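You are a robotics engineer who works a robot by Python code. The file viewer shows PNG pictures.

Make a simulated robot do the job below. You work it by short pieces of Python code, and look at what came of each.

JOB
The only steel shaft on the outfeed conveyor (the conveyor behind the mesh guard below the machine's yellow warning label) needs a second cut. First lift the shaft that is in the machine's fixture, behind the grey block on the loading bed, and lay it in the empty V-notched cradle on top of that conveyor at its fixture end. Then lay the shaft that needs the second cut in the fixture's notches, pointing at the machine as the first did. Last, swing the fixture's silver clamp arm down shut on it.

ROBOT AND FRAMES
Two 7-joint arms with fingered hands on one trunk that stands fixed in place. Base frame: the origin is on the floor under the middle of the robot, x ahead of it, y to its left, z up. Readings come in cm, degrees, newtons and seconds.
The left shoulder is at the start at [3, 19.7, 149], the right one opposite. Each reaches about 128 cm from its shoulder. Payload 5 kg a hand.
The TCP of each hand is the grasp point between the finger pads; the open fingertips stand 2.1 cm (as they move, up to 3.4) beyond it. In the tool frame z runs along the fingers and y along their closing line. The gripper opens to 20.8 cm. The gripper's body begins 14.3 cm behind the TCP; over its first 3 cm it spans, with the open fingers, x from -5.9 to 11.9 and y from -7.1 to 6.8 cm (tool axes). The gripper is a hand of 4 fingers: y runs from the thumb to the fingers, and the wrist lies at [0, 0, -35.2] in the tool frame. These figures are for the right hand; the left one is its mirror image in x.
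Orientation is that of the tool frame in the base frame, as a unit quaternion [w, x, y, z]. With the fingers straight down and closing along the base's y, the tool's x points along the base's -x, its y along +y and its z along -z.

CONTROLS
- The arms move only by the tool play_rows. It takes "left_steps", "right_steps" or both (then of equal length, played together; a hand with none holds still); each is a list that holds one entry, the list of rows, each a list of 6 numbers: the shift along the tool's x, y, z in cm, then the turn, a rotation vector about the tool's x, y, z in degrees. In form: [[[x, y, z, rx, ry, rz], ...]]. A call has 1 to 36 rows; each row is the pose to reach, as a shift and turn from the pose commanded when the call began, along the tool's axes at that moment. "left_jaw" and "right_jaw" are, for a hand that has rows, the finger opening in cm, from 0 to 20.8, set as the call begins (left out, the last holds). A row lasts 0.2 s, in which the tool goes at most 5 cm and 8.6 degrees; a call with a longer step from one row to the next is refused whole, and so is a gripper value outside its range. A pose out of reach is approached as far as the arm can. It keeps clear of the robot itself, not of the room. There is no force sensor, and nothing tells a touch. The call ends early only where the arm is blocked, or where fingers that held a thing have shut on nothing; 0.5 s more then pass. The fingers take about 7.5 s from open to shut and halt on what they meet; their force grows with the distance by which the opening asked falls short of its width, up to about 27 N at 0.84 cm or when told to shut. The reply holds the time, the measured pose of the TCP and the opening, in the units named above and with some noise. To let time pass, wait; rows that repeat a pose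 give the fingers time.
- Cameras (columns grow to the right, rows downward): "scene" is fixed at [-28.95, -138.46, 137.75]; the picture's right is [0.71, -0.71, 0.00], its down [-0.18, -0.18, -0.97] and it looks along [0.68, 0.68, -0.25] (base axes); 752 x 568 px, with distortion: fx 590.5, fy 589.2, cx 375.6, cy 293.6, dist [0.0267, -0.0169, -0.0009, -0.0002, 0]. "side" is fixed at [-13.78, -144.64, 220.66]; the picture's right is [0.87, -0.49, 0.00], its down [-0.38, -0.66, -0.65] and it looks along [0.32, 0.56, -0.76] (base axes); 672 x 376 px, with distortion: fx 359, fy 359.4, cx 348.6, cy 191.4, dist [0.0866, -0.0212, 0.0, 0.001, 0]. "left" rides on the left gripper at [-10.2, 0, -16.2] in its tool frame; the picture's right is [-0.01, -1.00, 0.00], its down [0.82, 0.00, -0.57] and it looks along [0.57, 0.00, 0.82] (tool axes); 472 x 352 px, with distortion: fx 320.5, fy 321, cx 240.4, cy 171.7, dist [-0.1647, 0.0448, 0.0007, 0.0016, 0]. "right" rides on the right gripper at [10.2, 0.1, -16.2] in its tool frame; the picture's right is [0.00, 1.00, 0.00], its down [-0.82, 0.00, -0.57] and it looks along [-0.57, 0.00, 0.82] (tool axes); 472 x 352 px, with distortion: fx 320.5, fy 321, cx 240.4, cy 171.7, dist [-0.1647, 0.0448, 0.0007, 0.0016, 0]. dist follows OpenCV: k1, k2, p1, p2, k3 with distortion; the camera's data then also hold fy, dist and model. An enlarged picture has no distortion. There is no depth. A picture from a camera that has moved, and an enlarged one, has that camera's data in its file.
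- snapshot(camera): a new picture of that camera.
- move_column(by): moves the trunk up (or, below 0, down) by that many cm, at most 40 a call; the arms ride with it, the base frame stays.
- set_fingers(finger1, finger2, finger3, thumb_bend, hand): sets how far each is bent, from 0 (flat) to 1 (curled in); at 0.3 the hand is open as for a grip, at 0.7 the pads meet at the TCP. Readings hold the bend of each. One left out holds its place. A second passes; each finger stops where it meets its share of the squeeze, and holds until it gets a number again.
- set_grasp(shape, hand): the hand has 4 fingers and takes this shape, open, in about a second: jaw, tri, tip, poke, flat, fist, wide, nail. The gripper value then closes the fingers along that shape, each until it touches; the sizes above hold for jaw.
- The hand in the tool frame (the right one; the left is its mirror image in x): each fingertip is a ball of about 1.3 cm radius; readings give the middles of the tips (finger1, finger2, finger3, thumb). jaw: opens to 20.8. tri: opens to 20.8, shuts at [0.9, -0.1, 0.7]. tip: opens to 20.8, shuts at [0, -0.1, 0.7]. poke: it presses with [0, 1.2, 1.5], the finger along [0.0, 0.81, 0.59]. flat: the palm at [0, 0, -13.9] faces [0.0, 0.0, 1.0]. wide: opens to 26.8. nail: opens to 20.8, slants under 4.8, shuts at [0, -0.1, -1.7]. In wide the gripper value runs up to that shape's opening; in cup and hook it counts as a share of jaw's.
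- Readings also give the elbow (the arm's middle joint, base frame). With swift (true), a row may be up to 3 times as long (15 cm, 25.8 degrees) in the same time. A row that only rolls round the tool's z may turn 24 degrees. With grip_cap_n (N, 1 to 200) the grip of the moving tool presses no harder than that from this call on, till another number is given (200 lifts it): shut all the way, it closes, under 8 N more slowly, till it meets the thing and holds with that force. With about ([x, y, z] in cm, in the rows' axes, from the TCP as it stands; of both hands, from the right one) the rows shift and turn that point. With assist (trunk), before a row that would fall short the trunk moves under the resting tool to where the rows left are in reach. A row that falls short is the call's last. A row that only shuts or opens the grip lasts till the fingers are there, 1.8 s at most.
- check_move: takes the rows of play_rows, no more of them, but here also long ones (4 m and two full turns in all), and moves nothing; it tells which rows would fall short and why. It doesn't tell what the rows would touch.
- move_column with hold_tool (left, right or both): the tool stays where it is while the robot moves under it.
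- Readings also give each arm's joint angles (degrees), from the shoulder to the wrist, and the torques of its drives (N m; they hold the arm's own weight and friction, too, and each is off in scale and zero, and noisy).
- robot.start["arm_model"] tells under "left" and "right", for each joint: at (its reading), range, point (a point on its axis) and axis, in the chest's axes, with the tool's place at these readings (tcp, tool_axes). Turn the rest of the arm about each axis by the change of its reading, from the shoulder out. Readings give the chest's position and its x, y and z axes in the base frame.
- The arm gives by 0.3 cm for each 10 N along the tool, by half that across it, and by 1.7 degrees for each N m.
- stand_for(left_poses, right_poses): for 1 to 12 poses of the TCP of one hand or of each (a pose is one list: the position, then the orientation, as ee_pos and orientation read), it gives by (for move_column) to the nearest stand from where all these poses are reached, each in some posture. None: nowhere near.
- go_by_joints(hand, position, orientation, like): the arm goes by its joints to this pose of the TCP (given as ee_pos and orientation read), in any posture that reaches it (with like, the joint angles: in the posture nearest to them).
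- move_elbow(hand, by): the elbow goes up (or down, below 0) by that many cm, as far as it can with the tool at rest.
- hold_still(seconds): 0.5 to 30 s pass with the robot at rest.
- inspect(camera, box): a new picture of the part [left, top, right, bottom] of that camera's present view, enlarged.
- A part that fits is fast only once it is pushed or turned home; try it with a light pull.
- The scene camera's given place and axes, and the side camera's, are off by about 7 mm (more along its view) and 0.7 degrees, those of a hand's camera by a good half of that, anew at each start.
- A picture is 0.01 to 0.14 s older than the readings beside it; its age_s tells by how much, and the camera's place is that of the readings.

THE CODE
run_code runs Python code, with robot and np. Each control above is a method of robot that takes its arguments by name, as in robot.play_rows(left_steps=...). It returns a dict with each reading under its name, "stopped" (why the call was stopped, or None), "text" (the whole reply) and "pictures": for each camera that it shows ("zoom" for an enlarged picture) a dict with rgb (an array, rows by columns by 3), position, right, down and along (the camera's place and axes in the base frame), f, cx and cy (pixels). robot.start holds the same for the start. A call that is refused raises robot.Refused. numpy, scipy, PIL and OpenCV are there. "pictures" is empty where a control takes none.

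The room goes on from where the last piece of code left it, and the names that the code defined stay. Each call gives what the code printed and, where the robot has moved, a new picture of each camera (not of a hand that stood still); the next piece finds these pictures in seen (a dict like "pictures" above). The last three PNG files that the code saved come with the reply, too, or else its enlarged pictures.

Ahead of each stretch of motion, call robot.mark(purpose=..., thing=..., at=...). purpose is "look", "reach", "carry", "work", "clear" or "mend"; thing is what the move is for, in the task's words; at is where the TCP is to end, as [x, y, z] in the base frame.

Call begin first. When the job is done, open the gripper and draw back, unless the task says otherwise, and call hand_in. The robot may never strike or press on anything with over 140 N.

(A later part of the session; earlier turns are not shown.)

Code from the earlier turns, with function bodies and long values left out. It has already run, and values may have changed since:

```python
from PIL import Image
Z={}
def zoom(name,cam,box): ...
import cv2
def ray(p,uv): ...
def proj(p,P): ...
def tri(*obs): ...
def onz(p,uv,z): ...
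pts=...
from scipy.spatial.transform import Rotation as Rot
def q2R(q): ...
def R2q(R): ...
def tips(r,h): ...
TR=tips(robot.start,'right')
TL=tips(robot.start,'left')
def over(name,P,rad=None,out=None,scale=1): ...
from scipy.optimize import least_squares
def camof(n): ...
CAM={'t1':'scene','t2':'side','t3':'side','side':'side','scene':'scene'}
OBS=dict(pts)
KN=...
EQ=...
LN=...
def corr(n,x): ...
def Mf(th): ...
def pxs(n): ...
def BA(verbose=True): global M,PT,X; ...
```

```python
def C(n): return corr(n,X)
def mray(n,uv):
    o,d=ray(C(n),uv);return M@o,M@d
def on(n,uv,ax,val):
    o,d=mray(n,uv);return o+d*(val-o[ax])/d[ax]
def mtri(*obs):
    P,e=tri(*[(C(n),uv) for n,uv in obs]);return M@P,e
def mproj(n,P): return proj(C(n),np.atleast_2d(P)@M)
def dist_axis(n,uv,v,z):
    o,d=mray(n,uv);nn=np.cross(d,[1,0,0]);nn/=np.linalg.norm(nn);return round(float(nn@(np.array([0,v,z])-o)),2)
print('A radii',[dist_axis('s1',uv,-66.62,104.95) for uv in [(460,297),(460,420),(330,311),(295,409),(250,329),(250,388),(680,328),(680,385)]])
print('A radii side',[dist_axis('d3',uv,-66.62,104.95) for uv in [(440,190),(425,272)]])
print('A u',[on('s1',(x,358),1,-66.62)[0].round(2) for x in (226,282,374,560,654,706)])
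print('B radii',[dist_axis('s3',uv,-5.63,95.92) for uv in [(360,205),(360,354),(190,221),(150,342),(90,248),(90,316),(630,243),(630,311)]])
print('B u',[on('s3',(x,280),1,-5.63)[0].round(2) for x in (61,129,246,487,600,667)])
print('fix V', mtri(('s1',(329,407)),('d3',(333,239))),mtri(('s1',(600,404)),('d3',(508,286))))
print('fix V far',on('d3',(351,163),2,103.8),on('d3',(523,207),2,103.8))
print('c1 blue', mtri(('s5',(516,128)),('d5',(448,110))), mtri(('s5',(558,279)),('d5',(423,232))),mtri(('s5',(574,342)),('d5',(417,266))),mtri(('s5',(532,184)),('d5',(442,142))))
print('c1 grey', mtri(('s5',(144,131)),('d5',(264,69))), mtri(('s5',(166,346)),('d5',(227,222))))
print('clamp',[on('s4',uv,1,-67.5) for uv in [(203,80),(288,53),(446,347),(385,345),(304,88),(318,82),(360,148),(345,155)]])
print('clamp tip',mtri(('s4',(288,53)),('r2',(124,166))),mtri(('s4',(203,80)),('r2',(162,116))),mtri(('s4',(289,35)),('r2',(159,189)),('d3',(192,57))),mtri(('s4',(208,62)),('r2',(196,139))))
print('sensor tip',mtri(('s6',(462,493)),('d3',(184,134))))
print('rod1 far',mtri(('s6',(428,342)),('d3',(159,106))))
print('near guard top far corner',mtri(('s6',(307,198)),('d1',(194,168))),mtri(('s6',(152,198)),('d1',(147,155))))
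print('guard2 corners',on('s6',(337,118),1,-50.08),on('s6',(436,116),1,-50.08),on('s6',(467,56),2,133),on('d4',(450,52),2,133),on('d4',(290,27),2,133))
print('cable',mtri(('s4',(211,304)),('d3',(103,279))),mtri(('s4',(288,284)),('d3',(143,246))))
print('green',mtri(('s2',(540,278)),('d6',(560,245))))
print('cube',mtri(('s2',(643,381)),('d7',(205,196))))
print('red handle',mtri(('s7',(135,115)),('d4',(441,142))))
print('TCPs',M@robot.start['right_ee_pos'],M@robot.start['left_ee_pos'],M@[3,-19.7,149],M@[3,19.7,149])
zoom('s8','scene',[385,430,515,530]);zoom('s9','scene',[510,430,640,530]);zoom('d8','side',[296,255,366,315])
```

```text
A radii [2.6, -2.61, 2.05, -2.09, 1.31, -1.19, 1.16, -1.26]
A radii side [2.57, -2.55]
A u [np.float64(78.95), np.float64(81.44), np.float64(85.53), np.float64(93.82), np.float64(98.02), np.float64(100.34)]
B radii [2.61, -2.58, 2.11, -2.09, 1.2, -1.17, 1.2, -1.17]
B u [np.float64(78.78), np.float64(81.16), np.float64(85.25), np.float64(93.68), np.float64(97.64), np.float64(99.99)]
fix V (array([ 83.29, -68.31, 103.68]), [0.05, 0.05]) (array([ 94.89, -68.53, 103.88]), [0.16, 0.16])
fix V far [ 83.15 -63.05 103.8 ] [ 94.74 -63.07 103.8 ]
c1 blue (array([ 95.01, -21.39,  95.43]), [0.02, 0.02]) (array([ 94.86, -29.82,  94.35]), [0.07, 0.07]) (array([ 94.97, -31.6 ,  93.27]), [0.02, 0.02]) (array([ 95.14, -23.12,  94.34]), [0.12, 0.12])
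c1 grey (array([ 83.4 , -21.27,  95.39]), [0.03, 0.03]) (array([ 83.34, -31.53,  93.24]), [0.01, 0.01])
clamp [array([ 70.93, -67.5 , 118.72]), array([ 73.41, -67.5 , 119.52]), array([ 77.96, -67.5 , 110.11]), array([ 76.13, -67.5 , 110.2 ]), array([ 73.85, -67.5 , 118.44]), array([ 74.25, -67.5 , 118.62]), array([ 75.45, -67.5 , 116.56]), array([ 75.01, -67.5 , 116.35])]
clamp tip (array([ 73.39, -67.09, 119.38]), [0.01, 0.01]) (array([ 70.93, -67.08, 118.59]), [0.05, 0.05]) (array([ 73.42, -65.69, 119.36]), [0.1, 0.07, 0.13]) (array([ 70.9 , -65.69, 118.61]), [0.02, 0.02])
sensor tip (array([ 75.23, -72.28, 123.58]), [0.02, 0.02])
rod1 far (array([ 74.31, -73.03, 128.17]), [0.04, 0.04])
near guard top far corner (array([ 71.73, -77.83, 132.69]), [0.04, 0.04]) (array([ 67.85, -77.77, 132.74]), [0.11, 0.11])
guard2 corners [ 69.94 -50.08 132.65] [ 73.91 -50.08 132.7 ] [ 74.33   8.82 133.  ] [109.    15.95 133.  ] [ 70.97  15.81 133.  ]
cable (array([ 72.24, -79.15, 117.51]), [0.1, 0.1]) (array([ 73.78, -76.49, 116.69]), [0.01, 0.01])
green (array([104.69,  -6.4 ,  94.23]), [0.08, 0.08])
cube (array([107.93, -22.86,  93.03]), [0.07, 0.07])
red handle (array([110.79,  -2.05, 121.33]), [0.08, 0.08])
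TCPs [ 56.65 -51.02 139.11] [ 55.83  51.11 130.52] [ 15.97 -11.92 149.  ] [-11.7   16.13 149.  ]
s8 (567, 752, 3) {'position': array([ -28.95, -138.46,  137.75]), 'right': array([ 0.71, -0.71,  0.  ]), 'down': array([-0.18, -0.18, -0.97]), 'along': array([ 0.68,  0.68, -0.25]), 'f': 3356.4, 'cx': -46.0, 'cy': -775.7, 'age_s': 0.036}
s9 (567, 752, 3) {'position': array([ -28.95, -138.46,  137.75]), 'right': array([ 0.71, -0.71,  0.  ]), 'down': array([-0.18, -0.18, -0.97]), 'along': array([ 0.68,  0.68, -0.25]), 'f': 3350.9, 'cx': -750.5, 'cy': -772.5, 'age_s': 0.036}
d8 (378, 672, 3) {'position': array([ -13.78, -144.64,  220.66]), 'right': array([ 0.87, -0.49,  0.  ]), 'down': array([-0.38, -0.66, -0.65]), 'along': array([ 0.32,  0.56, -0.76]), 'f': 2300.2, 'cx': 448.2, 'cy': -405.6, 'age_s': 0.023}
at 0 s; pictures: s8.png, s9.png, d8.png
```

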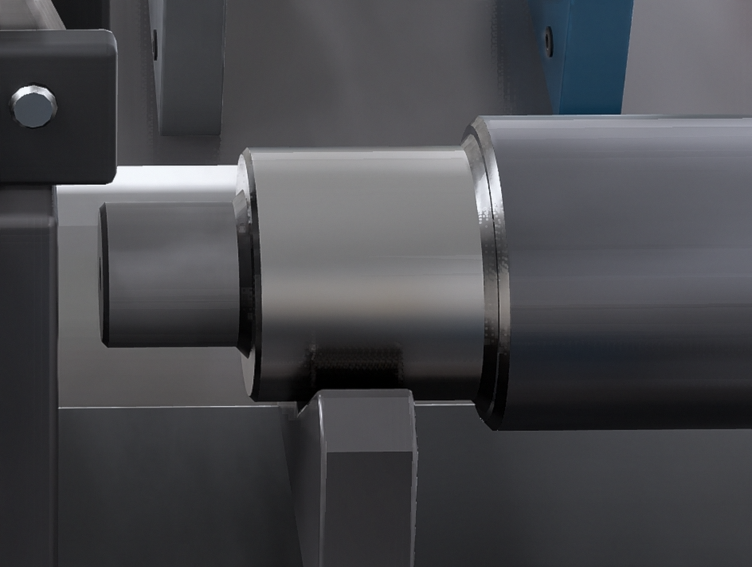

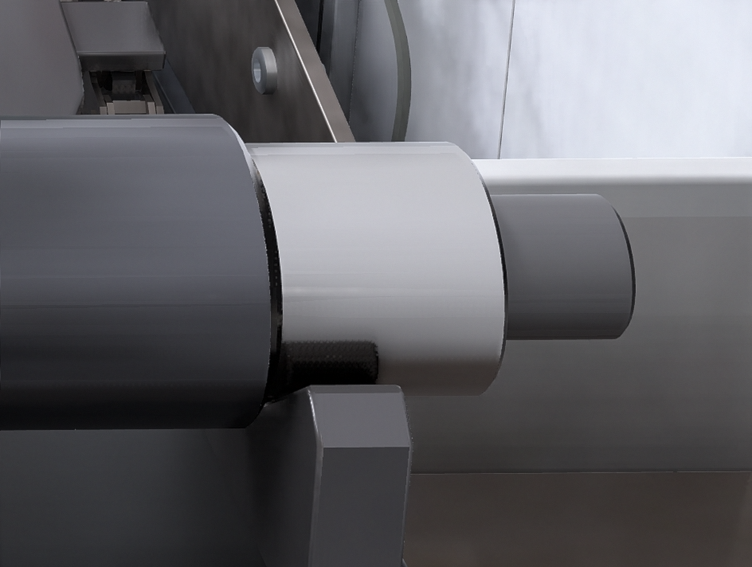

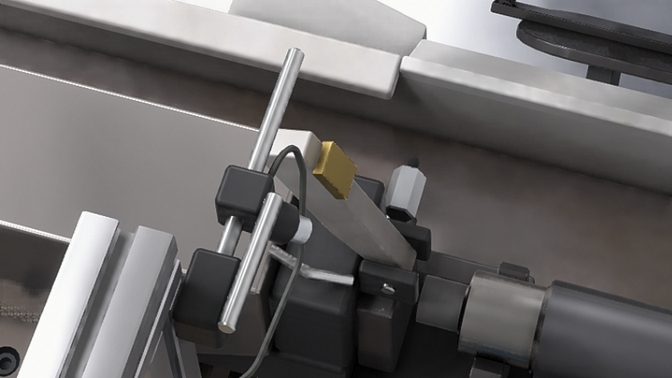

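```python
print('cheek',[on('s8',uv,1,-67.95) for uv in [(117,40),(117,180),(57,230),(57,400),(34,108)]])
print('far cheek',[on('s4',uv,1,-64.8) for uv in [(480,311)]],on('s4',(481,330),1,-65.6))
print('V',[on('s8',uv,1,-68.3) for uv in [(319,390),(411,390)]],[on('s9',uv,1,-68.3) for uv in [(310,385),(401,385)]])
print('V chamfer',on('s8',(370,418),2,103.75),on('s8',(370,451),1,-69.8))
for nm,a,b in [('b far-out',(516,128),(448,110)),('b far-in',(532,184),(436,166)),('b near-in',(558,279),(423,228)),('b near-out',(574,342),(417,266)),('g far-out',(144,131),(264,69)),('g far-in',(150,187),(253,117)),('g near-in',(160,281),(236,185)),('g near-out',(166,346),(227,222))]:
    print(nm,mtri(('s5',a),('d5',b)))
print('c2',mtri(('s3',(535,326)),('d6',(410,226))),mtri(('s3',(545,357)),('d6',(404,256))))
AM=robot.start['arm_model']['right']
def fk(q,chest=None):
    T=np.eye(4);P=[]
    for i in range(7):
        p=np.array(AM['point'][i]);a=np.array(AM['axis'][i]);a=a/np.linalg.norm(a)
        P.append(T[:3,:3]@p+T[:3,3])
        R=Rot.from_rotvec(a*np.radians(q[i]-AM['at'][i])).as_matrix()
        S=np.eye(4);S[:3,:3]=R;S[:3,3]=p-R@p;T=T@S
    P.append(T[:3,:3]@np.array(AM['tcp'])+T[:3,3])
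    r=chest or LAST
    A=np.array(r['chest axes']).T
    return (np.array(P)@A.T+r['chest position'])@M.T, M@A@T[:3,:3]@np.array(AM['tool_axes']).T
LAST=robot.start
print(fk(LAST['right_joint angles']))
def Rm(yaw,tu=0,tv=0):
    # tool x at yaw (machine frame), z down; tu: wrist leans to +v ; tv: wrist leans to +u
    t=np.radians(yaw);x=np.array([np.cos(t),np.sin(t),0]);z=np.array([0,0,-1.]);R=np.c_[x,np.cross(z,x),z]
    return Rot.from_rotvec(np.radians([-tu,tv,0])).as_matrix()@R
CMD=[M@np.array(LAST['right_ee_pos']),M@q2R(LAST['right_orientation'])]
def rows_of(poses,base=None):
    p0,R0=base or CMD
    return [[float(a) for a in np.r_[R0.T@(np.array(p)-p0),np.degrees(Rot.from_matrix(R0.T@R).as_rotvec())]] for p,R in poses]
for tu in (0,5,10):
    r=robot.check_move(right_steps=[rows_of([([86,-60,140],Rm(180,10,-8)),([90,-65,122],Rm(180,8)),([89.5,-66.5,106.2],Rm(180,tu))])])
    print(tu,r['text'])
zoom('s10','scene',[245,40,345,175]);zoom('d9','side',[220,105,320,230]);zoom('s11','scene',[85,0,285,150])
```

```text
cheek [array([ 79.08, -67.95, 110.15]), array([ 79.09, -67.95, 107.55]), array([ 78.09, -67.95, 106.62]), array([ 78.09, -67.95, 103.36]), array([ 77.7 , -67.95, 108.91])]
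far cheek [array([ 79.13, -64.8 , 109.91])] [ 79.12 -65.6  109.67]
V [array([ 82.52, -68.3 , 103.74]), array([ 84.09, -68.3 , 103.72])] [array([ 94.37, -68.3 , 103.72]), array([ 95.93, -68.3 , 103.7 ])]
V chamfer [ 83.28 -69.12 103.75] [ 83.2  -69.8  103.59]
b far-out (array([ 95.01, -21.39,  95.43]), [0.02, 0.02])
b far-in (array([ 94.84, -25.66,  95.44]), [0.09, 0.09])
b near-in (array([ 94.88, -29.46,  94.19]), [0.01, 0.01])
b near-out (array([ 94.97, -31.6 ,  93.27]), [0.02, 0.02])
g far-out (array([ 83.4 , -21.27,  95.39]), [0.03, 0.03])
g far-in (array([ 83.39, -24.79,  95.08]), [0.03, 0.03])
g near-in (array([ 83.35, -29.4 ,  94.22]), [0.02, 0.02])
g near-out (array([ 83.34, -31.53,  93.24]), [0.01, 0.01])
c2 (array([95.01, -8.13, 95.1 ]), [0.01, 0.01]) (array([ 94.98, -10.55,  94.91]), [0.03, 0.03])
(array([[ 11.67,  -7.58, 132.2 ],
       [ 15.95, -11.92, 148.92],
       [ 13.51, -22.75, 158.01],
       [ 12.02, -48.89, 179.34],
       [ 26.48, -51.91, 179.65],
       [ 56.09, -51.18, 174.71],
       [ 56.11, -51.17, 167.71],
       [ 56.17, -51.16, 139.5 ]]), array([[-0.71, -0.7 ,  0.  ],
       [-0.7 ,  0.71,  0.  ],
       [-0.  , -0.  , -1.  ]]))
0 every row is in reach
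right fingertips at the last pose, as now bent (base frame): [[22.2, -99.4, 105.6], [24.8, -102.0, 105.6], [27.5, -104.6, 105.6], [8.3, -118.7, 105.9]]
5 every row is in reach
right fingertips at the last pose, as now bent (base frame): [[22.1, -99.5, 104.6], [24.8, -102.1, 104.6], [27.4, -104.7, 104.6], [8.3, -118.7, 107.0]]
10 every row is in reach
right fingertips at the last pose, as now bent (base frame): [[22.0, -99.6, 103.6], [24.6, -102.2, 103.6], [27.2, -104.8, 103.6], [8.4, -118.6, 108.0]]
s10 (567, 752, 3) {'position': array([ -28.95, -138.46,  137.75]), 'right': array([ 0.71, -0.71,  0.  ]), 'down': array([-0.18, -0.18, -0.97]), 'along': array([ 0.68,  0.68, -0.25]), 'f': 2495.1, 'cx': 715.3, 'cy': 1067.9, 'age_s': 0.036}
d9 (378, 672, 3) {'position': array([ -13.78, -144.64,  220.66]), 'right': array([ 0.87, -0.49,  0.  ]), 'down': array([-0.38, -0.66, -0.65]), 'along': array([ 0.32,  0.56, -0.76]), 'f': 1090.6, 'cx': 572.5, 'cy': 260.6, 'age_s': 0.023}
s11 (567, 752, 3) {'position': array([ -28.95, -138.46,  137.75]), 'right': array([ 0.71, -0.71,  0.  ]), 'down': array([-0.18, -0.18, -0.97]), 'along': array([ 0.68,  0.68, -0.25]), 'f': 2236.1, 'cx': 1092.4, 'cy': 1106.9, 'age_s': 0.036}
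at 0 s; pictures: scene, side, s10.png, d9.png, s11.png
```

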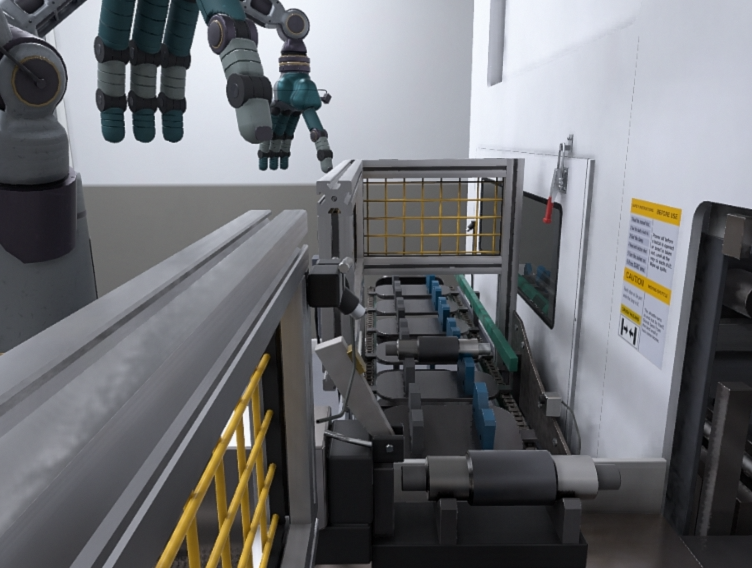

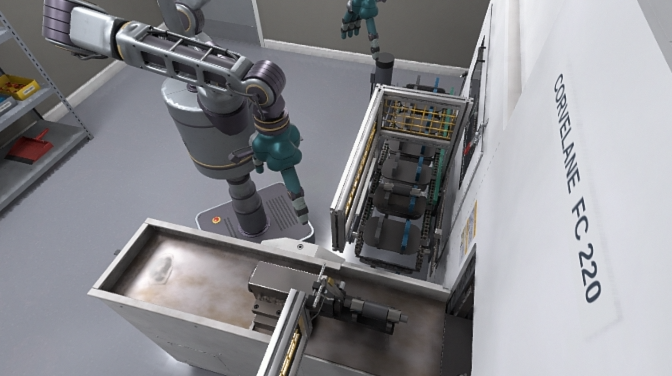

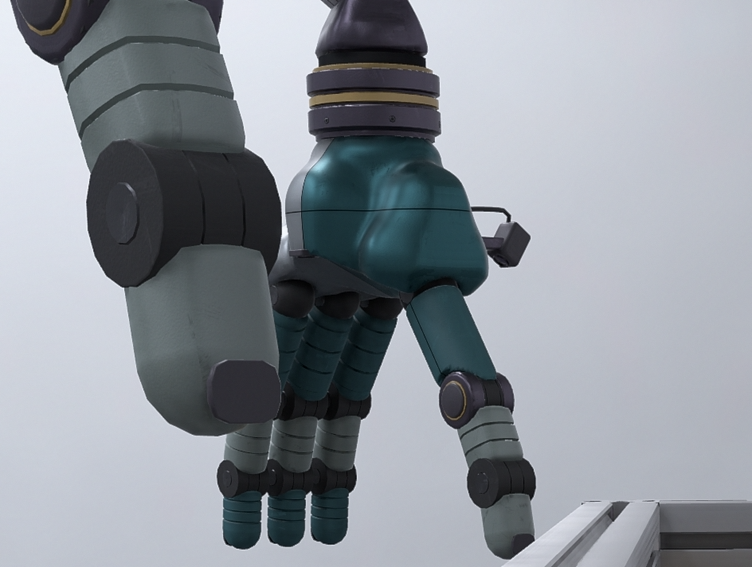

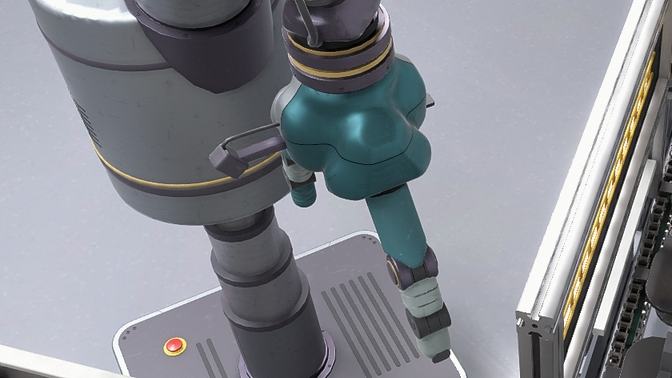

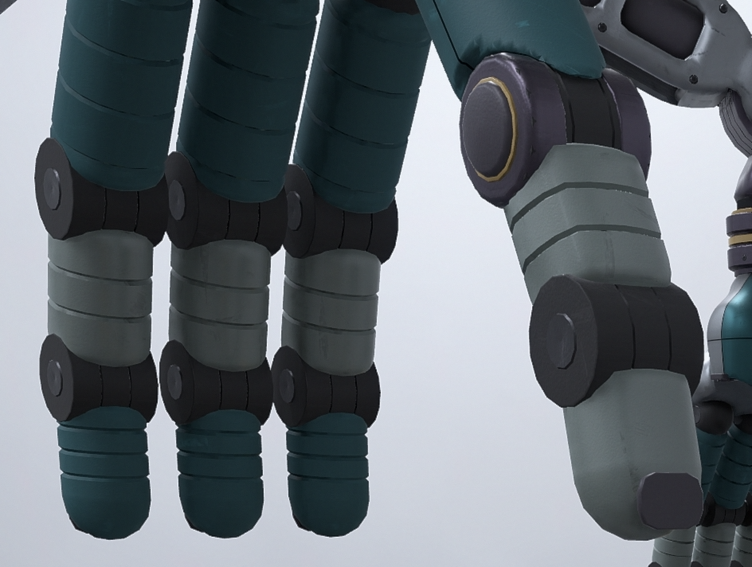

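```python
from scipy.interpolate import PchipInterpolator
def path(way,vmax=3.5,wmax=6.0,nmin=3,base=None,ease=True):
    p0,R0=base or CMD
    Y=np.array([np.r_[p0,0,0,0]]+[np.r_[p,np.degrees(Rot.from_matrix(R0.T@R).as_rotvec())] for p,R in way])
    d=np.diff(Y,axis=0);w=np.maximum(np.linalg.norm(d[:,:3],axis=1)/vmax,np.linalg.norm(d[:,3:],axis=1)/wmax)+1e-6
    f=PchipInterpolator(np.r_[0,np.cumsum(w)],Y);D=f(np.linspace(0,w.sum(),600))
    d=np.diff(D,axis=0);s=np.r_[0,np.cumsum(np.maximum(np.linalg.norm(d[:,:3],axis=1)/vmax,np.linalg.norm(d[:,3:],axis=1)/wmax))]
    n=nmin
    while True:
        i=np.arange(n);sp=np.minimum(1,np.minimum((i+.7)/4,(n-i-.3)/4)) if ease else np.ones(n)
        if sp.sum()>=s[-1]:break
        n+=1
    t=np.cumsum(sp)/sp.sum()*s[-1]
    O=np.array([np.interp(t,s,D[:,k]) for k in range(6)]).T
    return [(o[:3],R0@Rot.from_rotvec(np.radians(o[3:])).as_matrix()) for o in O]
def state(r):
    global LAST
    LAST=r
    p=M@np.array(r['right_ee_pos']);R=M@q2R(r['right_orientation'])
    print('t',r['time'],'stopped',r['stopped'],'tcp',p,'err',p-CMD[0],'roterr',np.degrees(Rot.from_matrix(R@CMD[1].T).as_rotvec()),'gap',r['right_finger_gap'])
    print(' tips tool',r['right_fingertips'],'bend',r['right_bend']);print(' tips m',(tips(r,'right')@M.T).round(2).tolist())
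    print(' q',r['right_joint angles'],'tau',r['right_joint torques'],'elbow',M@np.array(r['right_elbow']),'chest',r['chest position'])
def play(poses,**kw):
    global CMD
    r=robot.play_rows(right_steps=[rows_of(poses)],**kw)
    CMD=[np.array(poses[-1][0]),poses[-1][1]];print(len(poses),'rows');state(r)
    if r['stopped']:print(r['text'])
    return r
def mark(purpose,thing,p): robot.mark(purpose=purpose,thing=thing,at=[round(float(a),1) for a in np.array(p)@M])
P=path([([72,-59,140.5],Rm(203,4)),([86,-64,132],Rm(183,4)),([89.3,-65.2,123],Rm(180,4)),([89.5,-65.8,115.5],Rm(180,4))],vmax=3.0)
print(len(P),robot.check_move(right_steps=[rows_of(P)])['text'])
mark('reach','shaft in the fixture',P[-1][0])
r=play(P,right_jaw=9.5)
```

```text
22 every row is in reach
right fingertips at the last pose, as now bent (base frame): [[22.6, -98.9, 114.1], [25.3, -101.5, 114.1], [27.9, -104.1, 114.1], [8.8, -118.2, 116.1]]
22 rows
t 5.7 stopped None tcp [ 89.22 -65.99 115.8 ] err [-0.28 -0.19  0.3 ] roterr [0.21 0.18 0.05] gap 9.46
 tips tool [[3.71, 6.04, 0.83], [0.01, 5.99, 0.88], [-3.69, 5.96, 0.83], [0.02, -6.37, 0.55]] bend [0.52, 0.52, 0.52, 0.52]
 tips m [[85.5, -60.02, 114.58], [89.2, -60.07, 114.53], [92.9, -60.1, 114.57], [89.21, -72.38, 115.67]]
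 q [-81.2, -59.8, -112.0, 40.9, -67.9, 80.9, -105.8] tau [-2.49, 61.38, 14.0, -9.99, 0.0, 0.04, 0.09] elbow [ 47.59 -47.19 155.86] chest [0.27, -0.54, 148.77]
at 6 s; pictures: scene, right, side
```

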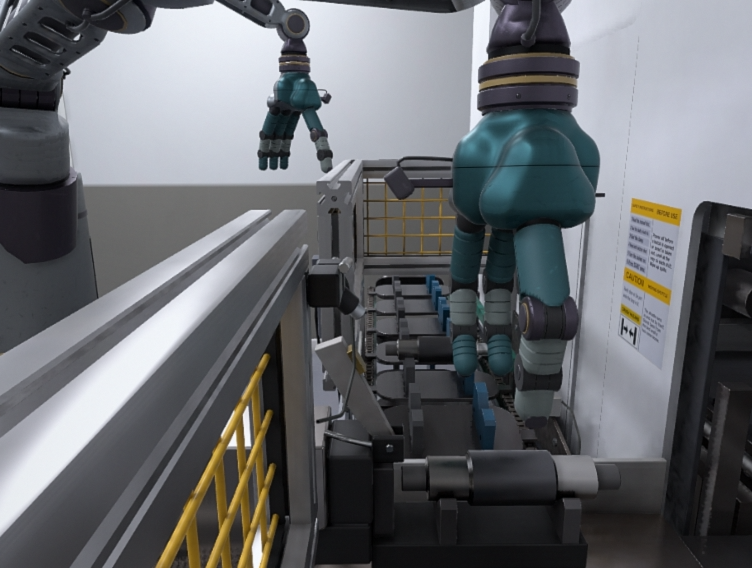

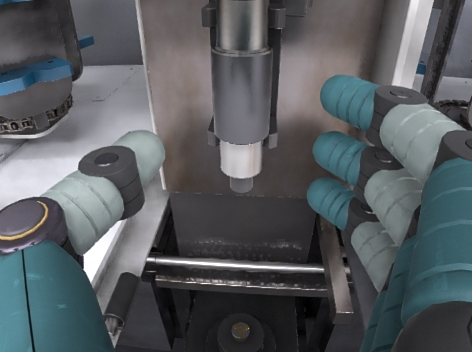

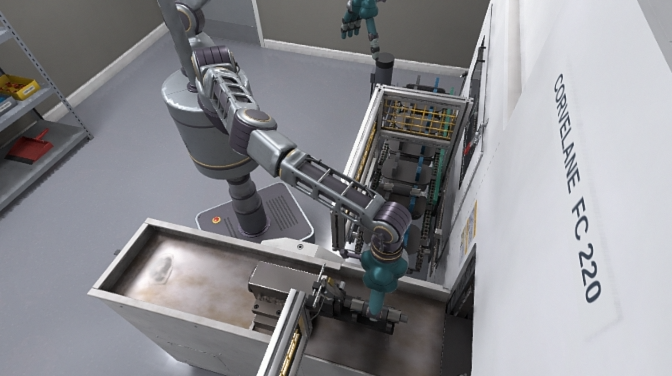

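```python
def shaft_model(c,ax=(1,0,0)):
    ax=np.array(ax,float);ax/=np.linalg.norm(ax);e1=np.cross([0,0,1],ax);e1/=np.linalg.norm(e1);e2=np.cross(ax,e1)
    L=[];t=np.linspace(0,2*np.pi,40)
    for u,r in [(-10.6,1.2),(-8.25,2.1),(-4.2,2.6),(4.2,2.6),(8.25,2.1),(10.6,1.2)]:
        L.append(np.array(c)+u*ax+r*(np.outer(np.cos(t),e1)+np.outer(np.sin(t),e2)))
    return L
def draw(n,lines=(),balls=(),out=None):
    im=Z[n]['rgb'].copy();c=C(n)
    for L in lines:
        cv2.polylines(im,[np.round(mproj(n,L)*16).astype(np.int32)],False,(255,40,40),1,cv2.LINE_AA,4)
    for b in balls:
        z=(b@M-c['position'])@c['along'];uv=tuple(int(a) for a in np.round(mproj(n,b)[0]*16))
        cv2.circle(im,uv,int(16*1.3*c['f']/z),(255,255,0),1,cv2.LINE_AA,4);cv2.circle(im,uv,20,(255,255,0),-1,cv2.LINE_AA,4)
    Image.fromarray(im).save((out or n)+'.png')
def mt(r=None): return tips(r or LAST,'right')@M.T
A0=np.array([89.65,-66.6,104.95])
zoom('r5','right',[120,0,370,200]);draw('r5',shaft_model(A0),mt())
zoom('s12','scene',[385,320,635,530]);draw('s12',shaft_model(A0),mt())
Z['r5f']=seen['right'];T1=tips(LAST,'right');print(mproj('s12',mt()),mproj('r5',mt()))
zoom('r6','right',[0,20,130,150])
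```

```text
r5 (351, 472, 3) {'position': array([  10.81, -101.83,  132.06]), 'right': array([ 0.7 ,  0.71, -0.07]), 'down': array([ 0.61, -0.55,  0.57]), 'along': array([ 0.37, -0.44, -0.82]), 'f': 525.0, 'cx': 228.2, 'cy': 303.1, 'age_s': 0.031}
s12 (567, 752, 3) {'position': array([ -28.95, -138.46,  137.75]), 'right': array([ 0.71, -0.71,  0.  ]), 'down': array([-0.18, -0.18, -0.97]), 'along': array([ 0.68,  0.68, -0.25]), 'f': 1596.6, 'cx': 14.0, 'cy': -71.6, 'age_s': 0.055}
[[245.9  112.  ]
 [340.96 112.99]
 [436.04 111.35]
 [423.66 222.76]] [[409.67 166.4 ]
 [389.14 260.41]
 [373.64 337.52]
 [ 61.54 265.58]]
r6 (351, 472, 3) {'position': array([  10.81, -101.83,  132.06]), 'right': array([ 0.7 ,  0.71, -0.07]), 'down': array([ 0.61, -0.55,  0.57]), 'along': array([ 0.37, -0.44, -0.82]), 'f': 742.7, 'cx': 655.0, 'cy': 402.1, 'age_s': 0.031}
at 6 s; pictures: r5.png, s12.png, r6.png
```

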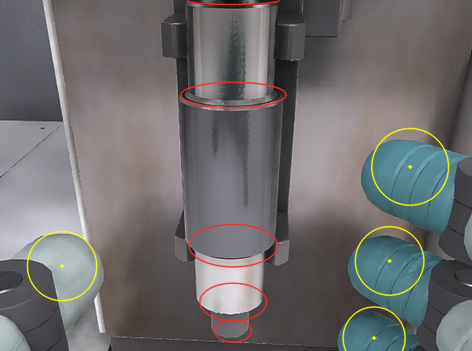

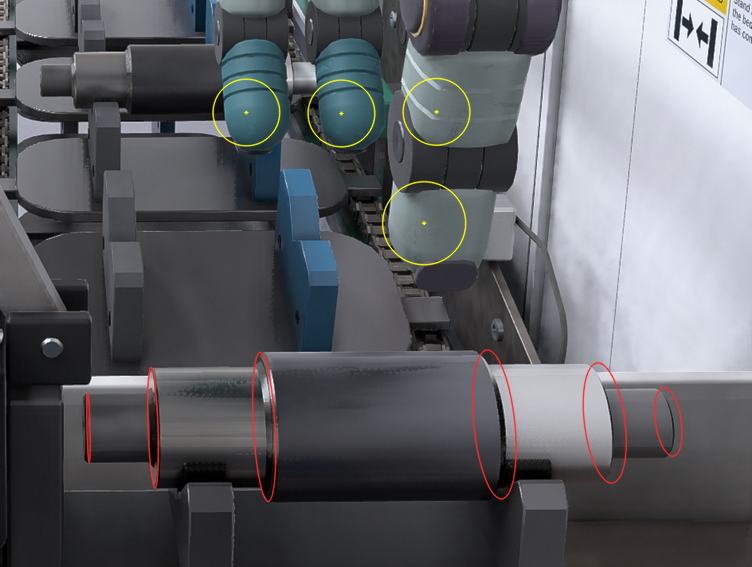

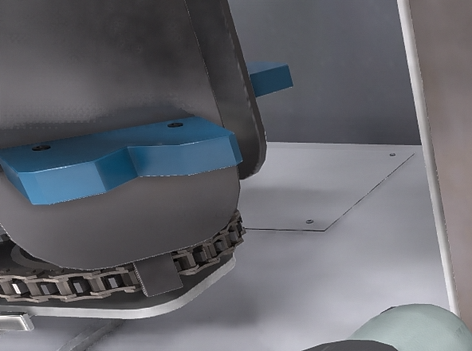

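```python
def swivel(r=None):
    P,_=fk((r or LAST)['right_joint angles'],r);s,e,w=P[1],P[3],P[5];a=(w-s)/np.linalg.norm(w-s)
    o=e-s-(e-s)@a*a;up=np.array([0,0,1])-a[2]*a;up/=np.linalg.norm(up)
    F=P[4]+np.linspace(0,1,60)[:,None]*(P[5]-P[4]);Q=np.clip(F,[69.9,-50.1,0],[73.95,15,132.7])
    print(' swivel',np.degrees(np.arctan2(o@np.cross(a,up),o@up)).round(1),'rad',np.linalg.norm(o).round(1),'forearm axis to guard',np.linalg.norm(F-Q,axis=1).min().round(1))
swivel()
GA=np.array([89.5,-66.7,105.05])
mark('reach','shaft in the fixture',GA)
r=robot.move_elbow(hand='right',by=5.5);state(r);swivel()
OFF=M@np.array(r['right_ee_pos'])-CMD[0];print(r['text'][:300])
```

```text
swivel 63.0 rad 12.0 forearm axis to guard 22.8
t 7.1 stopped None tcp [ 89.2  -65.94 115.84] err [-0.3  -0.14  0.34] roterr [0.21 0.18 0.05] gap 9.48
 tips tool [[3.71, 6.04, 0.83], [0.01, 5.99, 0.88], [-3.69, 5.96, 0.83], [0.02, -6.37, 0.55]] bend [0.52, 0.52, 0.52, 0.52]
 tips m [[85.48, -59.97, 114.62], [89.18, -60.02, 114.57], [92.88, -60.05, 114.61], [89.19, -72.33, 115.71]]
 q [-87.5, -52.4, -141.0, 41.3, -41.4, 72.8, -111.5] tau [-2.96, 61.44, 9.43, -17.24, -0.21, 0.08, 0.05] elbow [ 49.67 -44.54 160.23] chest [0.48, -0.61, 148.75]
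 swivel 36.0 rad 12.2 forearm axis to guard 24.1
time: 7.1
left_ee_pos: [75.66, -2.83, 130.52]
left_orientation: [-0.002, 0.0, 1.0, 0.001]
left_finger_gap: 20.79
left_shape: jaw
left_bend: [0.3, 0.3, 0.3, 0.3]
left_fingertips: [[-3.67, 11.66, 0.73], [0.02, 11.69, 0.74], [3.7, 11.72, 0.82], [-0.07, -12.03, 0.62]]
left_joint angles: [-24.2, 47.0, -6
at 7 s; pictures: scene, side
```

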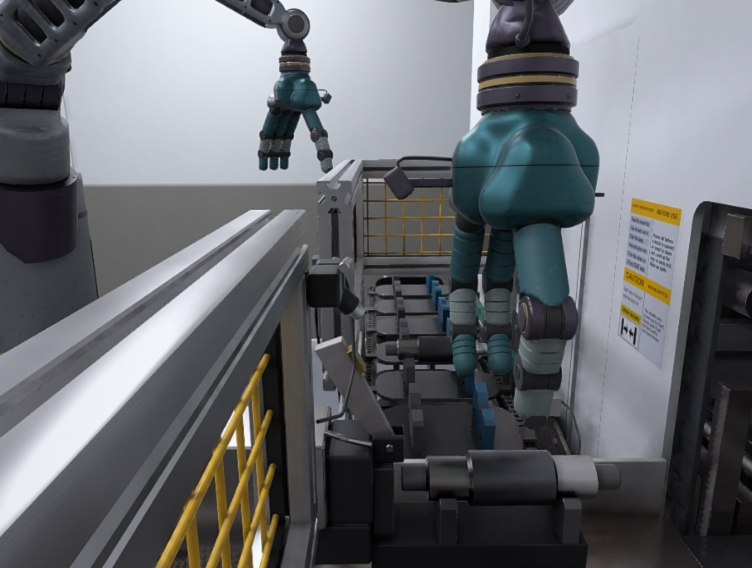

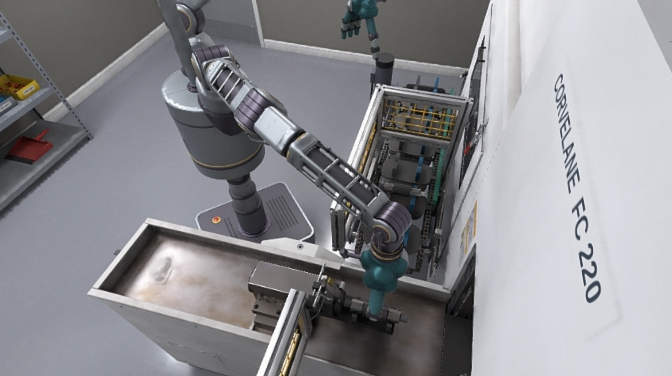

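```python
def sync():
    global CMD
    CMD=[M@np.array(LAST['right_ee_pos']),M@q2R(LAST['right_orientation'])]
sync()
P=path([(GA,Rm(180,2.5))],vmax=2.0)
c=robot.check_move(right_steps=[rows_of(P)])['text'];print(c)
if c.startswith('every'):
    r=play(P,right_jaw=7.0);swivel()
    zoom('r7','right',[110,0,380,240]);draw('r7',shaft_model(A0),mt())
    zoom('s13','scene',[385,380,635,550]);draw('s13',shaft_model(A0),mt())
```

```text
every row is in reach
right fingertips at the last pose, as now bent (base frame): [[18.4, -103.7, 103.9], [21.0, -106.3, 103.9], [23.7, -108.9, 104.0], [12.4, -115.0, 104.7]]
10 rows
t 9.5 stopped None tcp [ 89.72 -66.68 105.12] err [0.22 0.02 0.07] roterr [-0.35 -0.3   0.21] gap 7.05
 tips tool [[3.67, 4.78, 0.83], [0.06, 4.85, 0.78], [-3.66, 4.87, 0.87], [0.04, -5.14, 0.49]] bend [0.56, 0.56, 0.56, 0.56]
 tips m [[86.04, -61.96, 104.03], [89.65, -61.87, 104.1], [93.37, -61.85, 104.03], [89.7, -71.84, 104.89]]
 q [-86.1, -65.2, -126.3, 33.8, -57.6, 72.8, -111.2] tau [-2.38, 62.38, 9.98, -14.11, -0.54, -0.42, 0.11] elbow [ 49.95 -45.77 150.14] chest [0.32, -0.5, 148.81]
 swivel 52.3 rad 9.2 forearm axis to guard 15.5
r7 (351, 472, 3) {'position': array([  10.16, -102.82,  121.26]), 'right': array([ 0.7 ,  0.71, -0.05]), 'down': array([ 0.6 , -0.56,  0.57]), 'along': array([ 0.38, -0.43, -0.82]), 'f': 438.0, 'cx': 229.5, 'cy': 254.0, 'age_s': 0.042}
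s13 (567, 752, 3) {'position': array([ -28.95, -138.46,  137.75]), 'right': array([ 0.71, -0.71,  0.  ]), 'down': array([-0.18, -0.18, -0.97]), 'along': array([ 0.68,  0.68, -0.25]), 'f': 1784.1, 'cx': -28.4, 'cy': -233.8, 'age_s': 0.032}
at 9 s; pictures: scene, right, side, r7.png, s13.png
```

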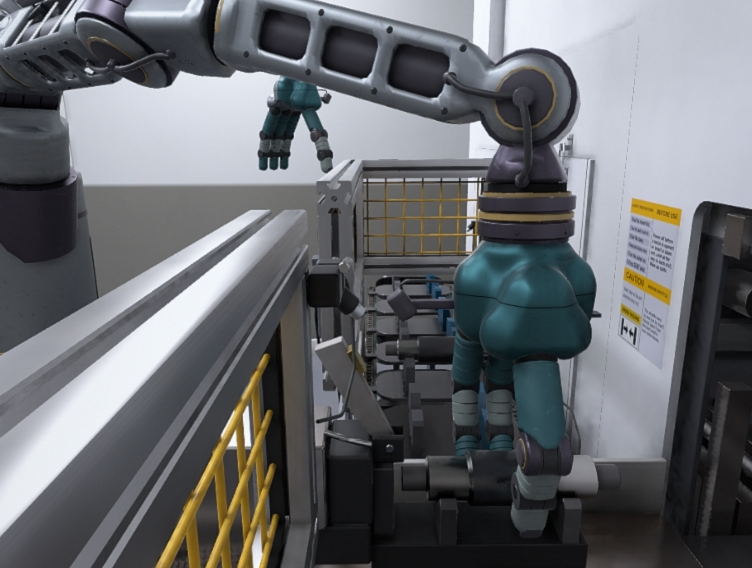

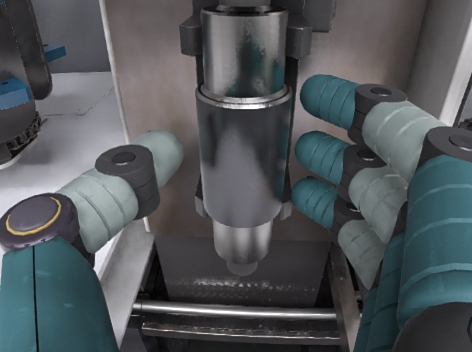

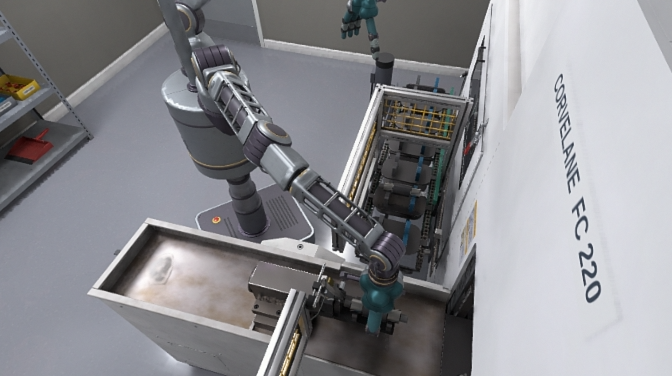

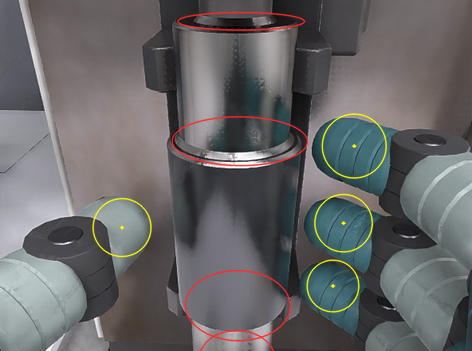

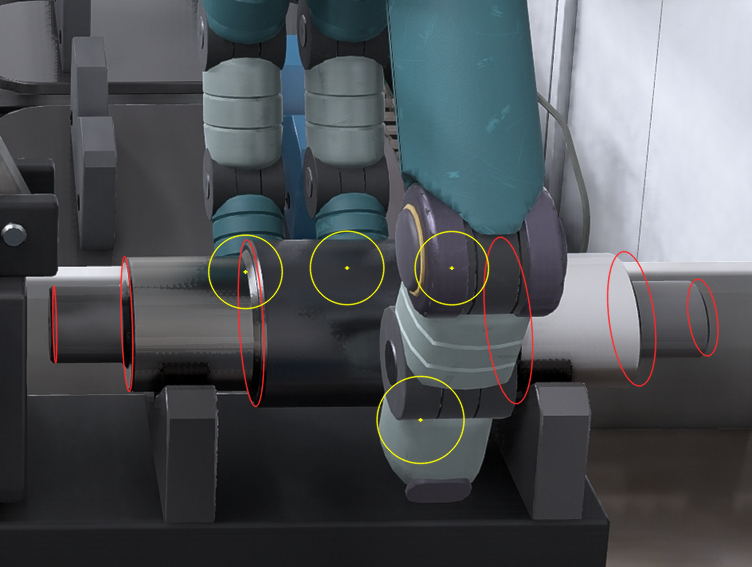

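```python
r=play([tuple(CMD)],right_jaw=0)
zoom('r8','right',[110,0,380,240]);draw('r8',shaft_model(A0),mt())
zoom('s14','scene',[385,380,635,550]);draw('s14',shaft_model(A0),mt())
```

```text
1 rows
t 11.2 stopped None tcp [ 89.61 -66.83 104.87] err [ 0.11 -0.13 -0.18] roterr [-0.35 -0.3   0.21] gap 5.01
 tips tool [[3.8, 3.76, 0.84], [-0.01, 3.77, 0.8], [-3.72, 4.72, 0.75], [-0.03, -3.51, 0.46]] bend [0.61, 0.61, 0.57, 0.62]
 tips m [[85.8, -63.14, 103.82], [89.61, -63.11, 103.88], [93.31, -62.14, 103.91], [89.65, -70.36, 104.59]]
 q [-86.1, -65.3, -126.3, 33.8, -57.6, 72.8, -111.2] tau [-2.09, 64.77, 10.57, -14.45, -0.54, -0.16, 0.13] elbow [ 50.13 -45.7  150.33] chest [0.33, -0.53, 148.8]
r8 (351, 472, 3) {'position': array([  10.18, -102.76,  121.09]), 'right': array([ 0.7 ,  0.71, -0.05]), 'down': array([ 0.6 , -0.56,  0.58]), 'along': array([ 0.38, -0.43, -0.82]), 'f': 438.0, 'cx': 229.5, 'cy': 254.0, 'age_s': 0.053}
s14 (567, 752, 3) {'position': array([ -28.95, -138.46,  137.75]), 'right': array([ 0.71, -0.71,  0.  ]), 'down': array([-0.18, -0.18, -0.97]), 'along': array([ 0.68,  0.68, -0.25]), 'f': 1784.1, 'cx': -28.4, 'cy': -233.8, 'age_s': 0.043}
at 11 s; pictures: scene, right, side, r8.png, s14.png
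```

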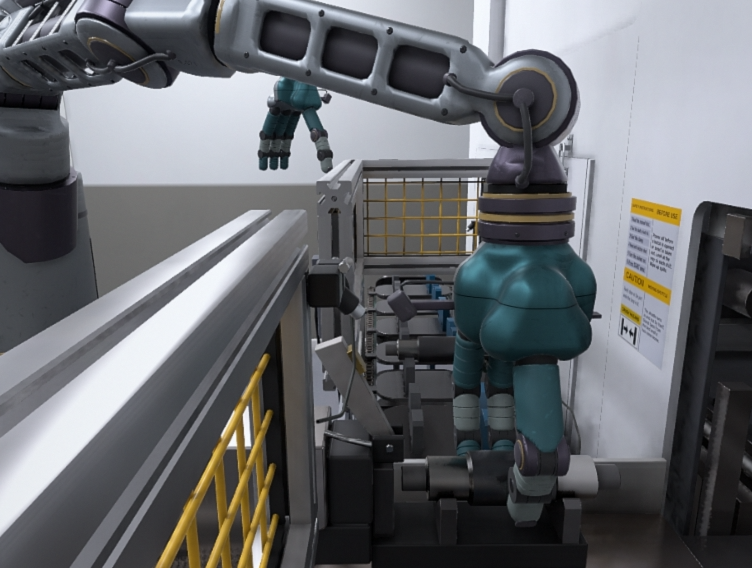

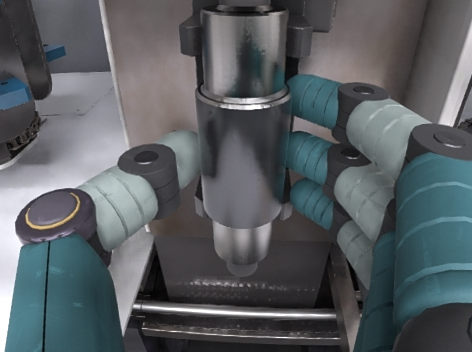

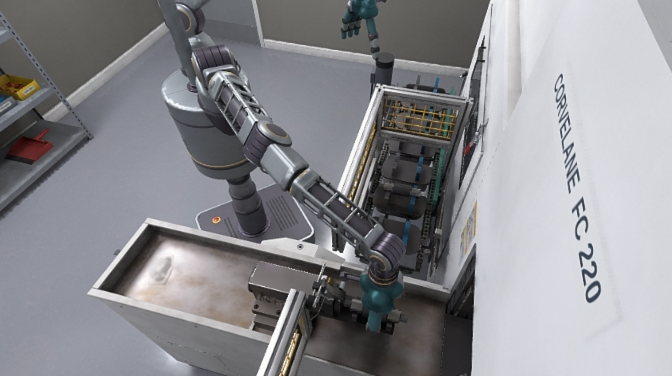

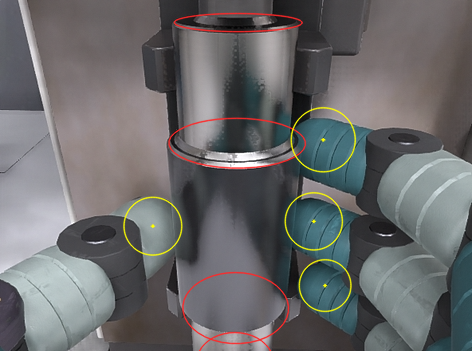

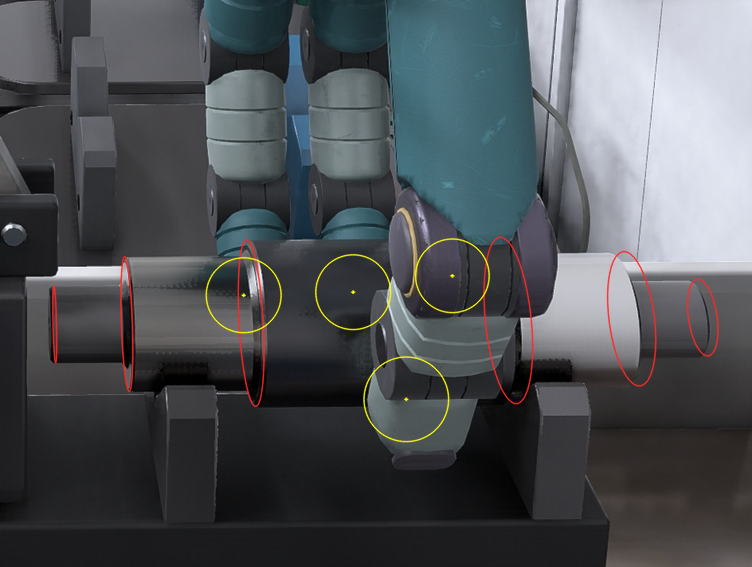

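```python
r=robot.snapshot(camera='right');print(r.get('right_fingertips'),r.get('time'))
zoom('r9','right',[250,160,350,235]);draw('r9',[],mt())
zoom('r10','right',[170,0,340,125]);draw('r10',[],mt())
print([on('r8',uv,2,103.3) for uv in [(144,42),(331,44),(329,66),(146,66),(167,318),(300,316)]])
zoom('d10','side',[345,290,415,340])
```

```text
None None
r9 (351, 472, 3) {'position': array([  10.18, -102.76,  121.09]), 'right': array([ 0.7 ,  0.71, -0.05]), 'down': array([ 0.6 , -0.56,  0.58]), 'along': array([ 0.38, -0.43, -0.82]), 'f': 1466.0, 'cx': -42.8, 'cy': 54.5, 'age_s': 0.053}
r10 (351, 472, 3) {'position': array([  10.18, -102.76,  121.09]), 'right': array([ 0.7 ,  0.71, -0.05]), 'down': array([ 0.6 , -0.56,  0.58]), 'along': array([ 0.38, -0.43, -0.82]), 'f': 825.0, 'cx': 195.7, 'cy': 471.2, 'age_s': 0.053}
[array([ 82.33, -70.18, 103.3 ]), array([ 82.35, -63.18, 103.3 ]), array([ 83.11, -63.16, 103.3 ]), array([ 83.18, -70.2 , 103.3 ]), array([ 96.53, -70.49, 103.3 ]), array([ 96.04, -63.08, 103.3 ])]
d10 (378, 672, 3) {'position': array([ -13.78, -144.64,  220.66]), 'right': array([ 0.87, -0.49,  0.  ]), 'down': array([-0.38, -0.66, -0.65]), 'along': array([ 0.32,  0.56, -0.76]), 'f': 2774.5, 'cx': 95.9, 'cy': -754.1, 'age_s': 0.03}
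at 11 s; pictures: r9.png, r10.png, d10.png
```

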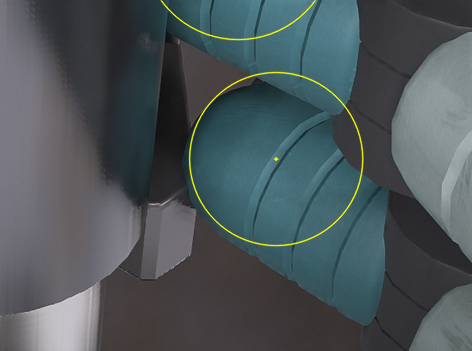

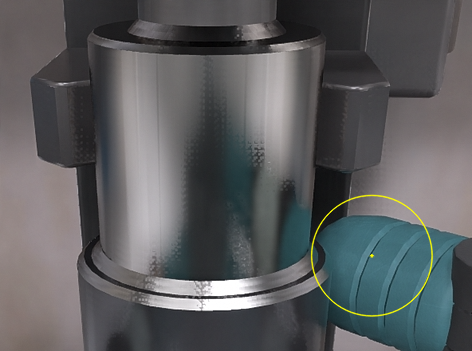

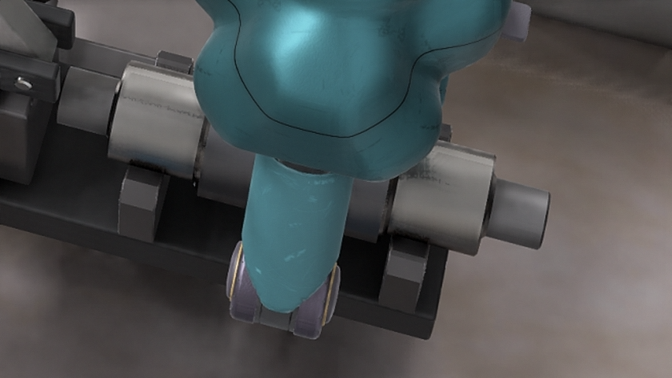

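```python
print([on('r9',uv,2,z) for uv,z in [((148,203),103.72),((162,203),103.72),((184,202),103.5),((196,209),103.2),((190,255),103.2),((155,279),103.72)]])
print([on('r10',uv,2,z) for uv,z in [((320,166),103.4),((360,163),103.72),((382,160),103.2),((388,90),103.2),((32,80),103.2),((38,155),103.2),((203,296),107.0),((203,318),107.55)]])
print(mt())
zoom('s15','scene',[490,455,600,540]);draw('s15',[],mt())
```

```text
[array([ 94.43, -63.96, 103.72]), array([ 94.42, -63.74, 103.72]), array([ 94.58, -63.37, 103.5 ]), array([ 94.97, -63.12, 103.2 ]), array([ 95.97, -63.13, 103.2 ]), array([ 96.05, -63.73, 103.72])]
[array([ 84.06, -64.36, 103.4 ]), array([ 83.91, -63.58, 103.72]), array([ 83.97, -63.06, 103.2 ]), array([ 82.62, -63.11, 103.2 ]), array([ 82.5 , -70.27, 103.2 ]), array([ 83.96, -70.32, 103.2 ]), array([ 85.45, -66.64, 107.  ]), array([ 85.63, -66.61, 107.55])]
[[ 85.8  -63.14 103.82]
 [ 89.61 -63.11 103.88]
 [ 93.31 -62.14 103.91]
 [ 89.65 -70.36 104.59]]
s15 (567, 752, 3) {'position': array([ -28.95, -138.46,  137.75]), 'right': array([ 0.71, -0.71,  0.  ]), 'down': array([-0.18, -0.18, -0.97]), 'along': array([ 0.68,  0.68, -0.25]), 'f': 3944.5, 'cx': -750.8, 'cy': -1076.8, 'age_s': 0.043}
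at 11 s; pictures: s15.png
```

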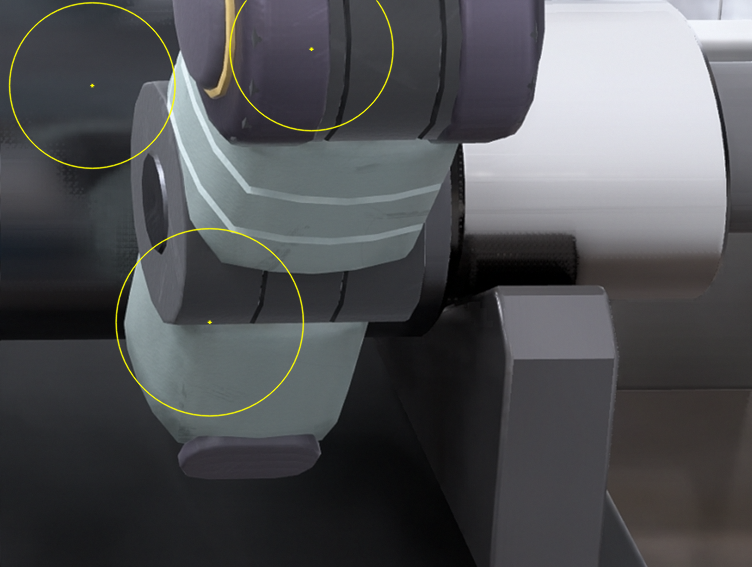

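```python
p=CMD[0]+[-0.42,0.03,0.2];R=CMD[1]
mark('mend','shaft in the fixture',p)
r=play([(CMD[0]+[0,0,.05],R),(CMD[0]+[-.1,0,.12],R),(CMD[0]+[-.3,0,.18],R),(p,R)],right_jaw=6.3)
if abs((M@np.array(r['right_ee_pos']))[0]-89.28)<0.2:
    mark('reach','shaft in the fixture',p)
    r=play([tuple(CMD)],right_jaw=0)
zoom('r8b','right',[110,0,380,240]);draw('r8b',shaft_model(A0),mt())
```

```text
4 rows
t 13.2 stopped None tcp [ 89.17 -66.8  105.26] err [ 0.09 -0.13  0.01] roterr [-0.46 -0.34  0.06] gap 6.44
 tips tool [[3.78, 4.4, 0.81], [0.03, 4.43, 0.76], [-3.65, 4.66, 0.87], [0.05, -4.74, 0.5]] bend [0.58, 0.58, 0.57, 0.58]
 tips m [[85.4, -62.45, 104.2], [89.15, -62.41, 104.27], [92.83, -62.18, 104.17], [89.13, -71.56, 105.0]]
 q [-85.0, -64.3, -126.3, 36.4, -57.6, 71.9, -110.0] tau [-2.22, 62.57, 11.45, -13.88, -0.3, -0.16, 0.11] elbow [ 49.44 -46.36 151.33] chest [0.32, -0.51, 148.81]
1 rows
t 15.6 stopped None tcp [ 89.29 -66.93 105.07] err [ 0.21 -0.26 -0.18] roterr [-0.2  -0.36  0.32] gap 4.93
 tips tool [[3.69, 3.79, 0.84], [-0.1, 3.84, 0.85], [-3.78, 4.6, 0.84], [0.0, -3.46, 0.55]] bend [0.6, 0.6, 0.57, 0.62]
 tips m [[85.59, -63.21, 104.03], [89.38, -63.14, 104.04], [93.05, -62.36, 104.04], [89.32, -70.41, 104.68]]
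 q [-85.0, -64.4, -126.1, 36.0, -57.5, 72.2, -110.4] tau [-3.97, 66.16, 12.8, -13.04, 0.2, 0.04, 0.14] elbow [ 49.35 -46.47 150.82] chest [0.44, -0.63, 148.83]
r8b (351, 472, 3) {'position': array([   9.76, -102.52,  121.25]), 'right': array([ 0.7 ,  0.71, -0.05]), 'down': array([ 0.6 , -0.56,  0.57]), 'along': array([ 0.38, -0.43, -0.82]), 'f': 438.0, 'cx': 229.5, 'cy': 254.0, 'age_s': 0.038}
at 16 s; pictures: scene, right, side, r8b.png
```

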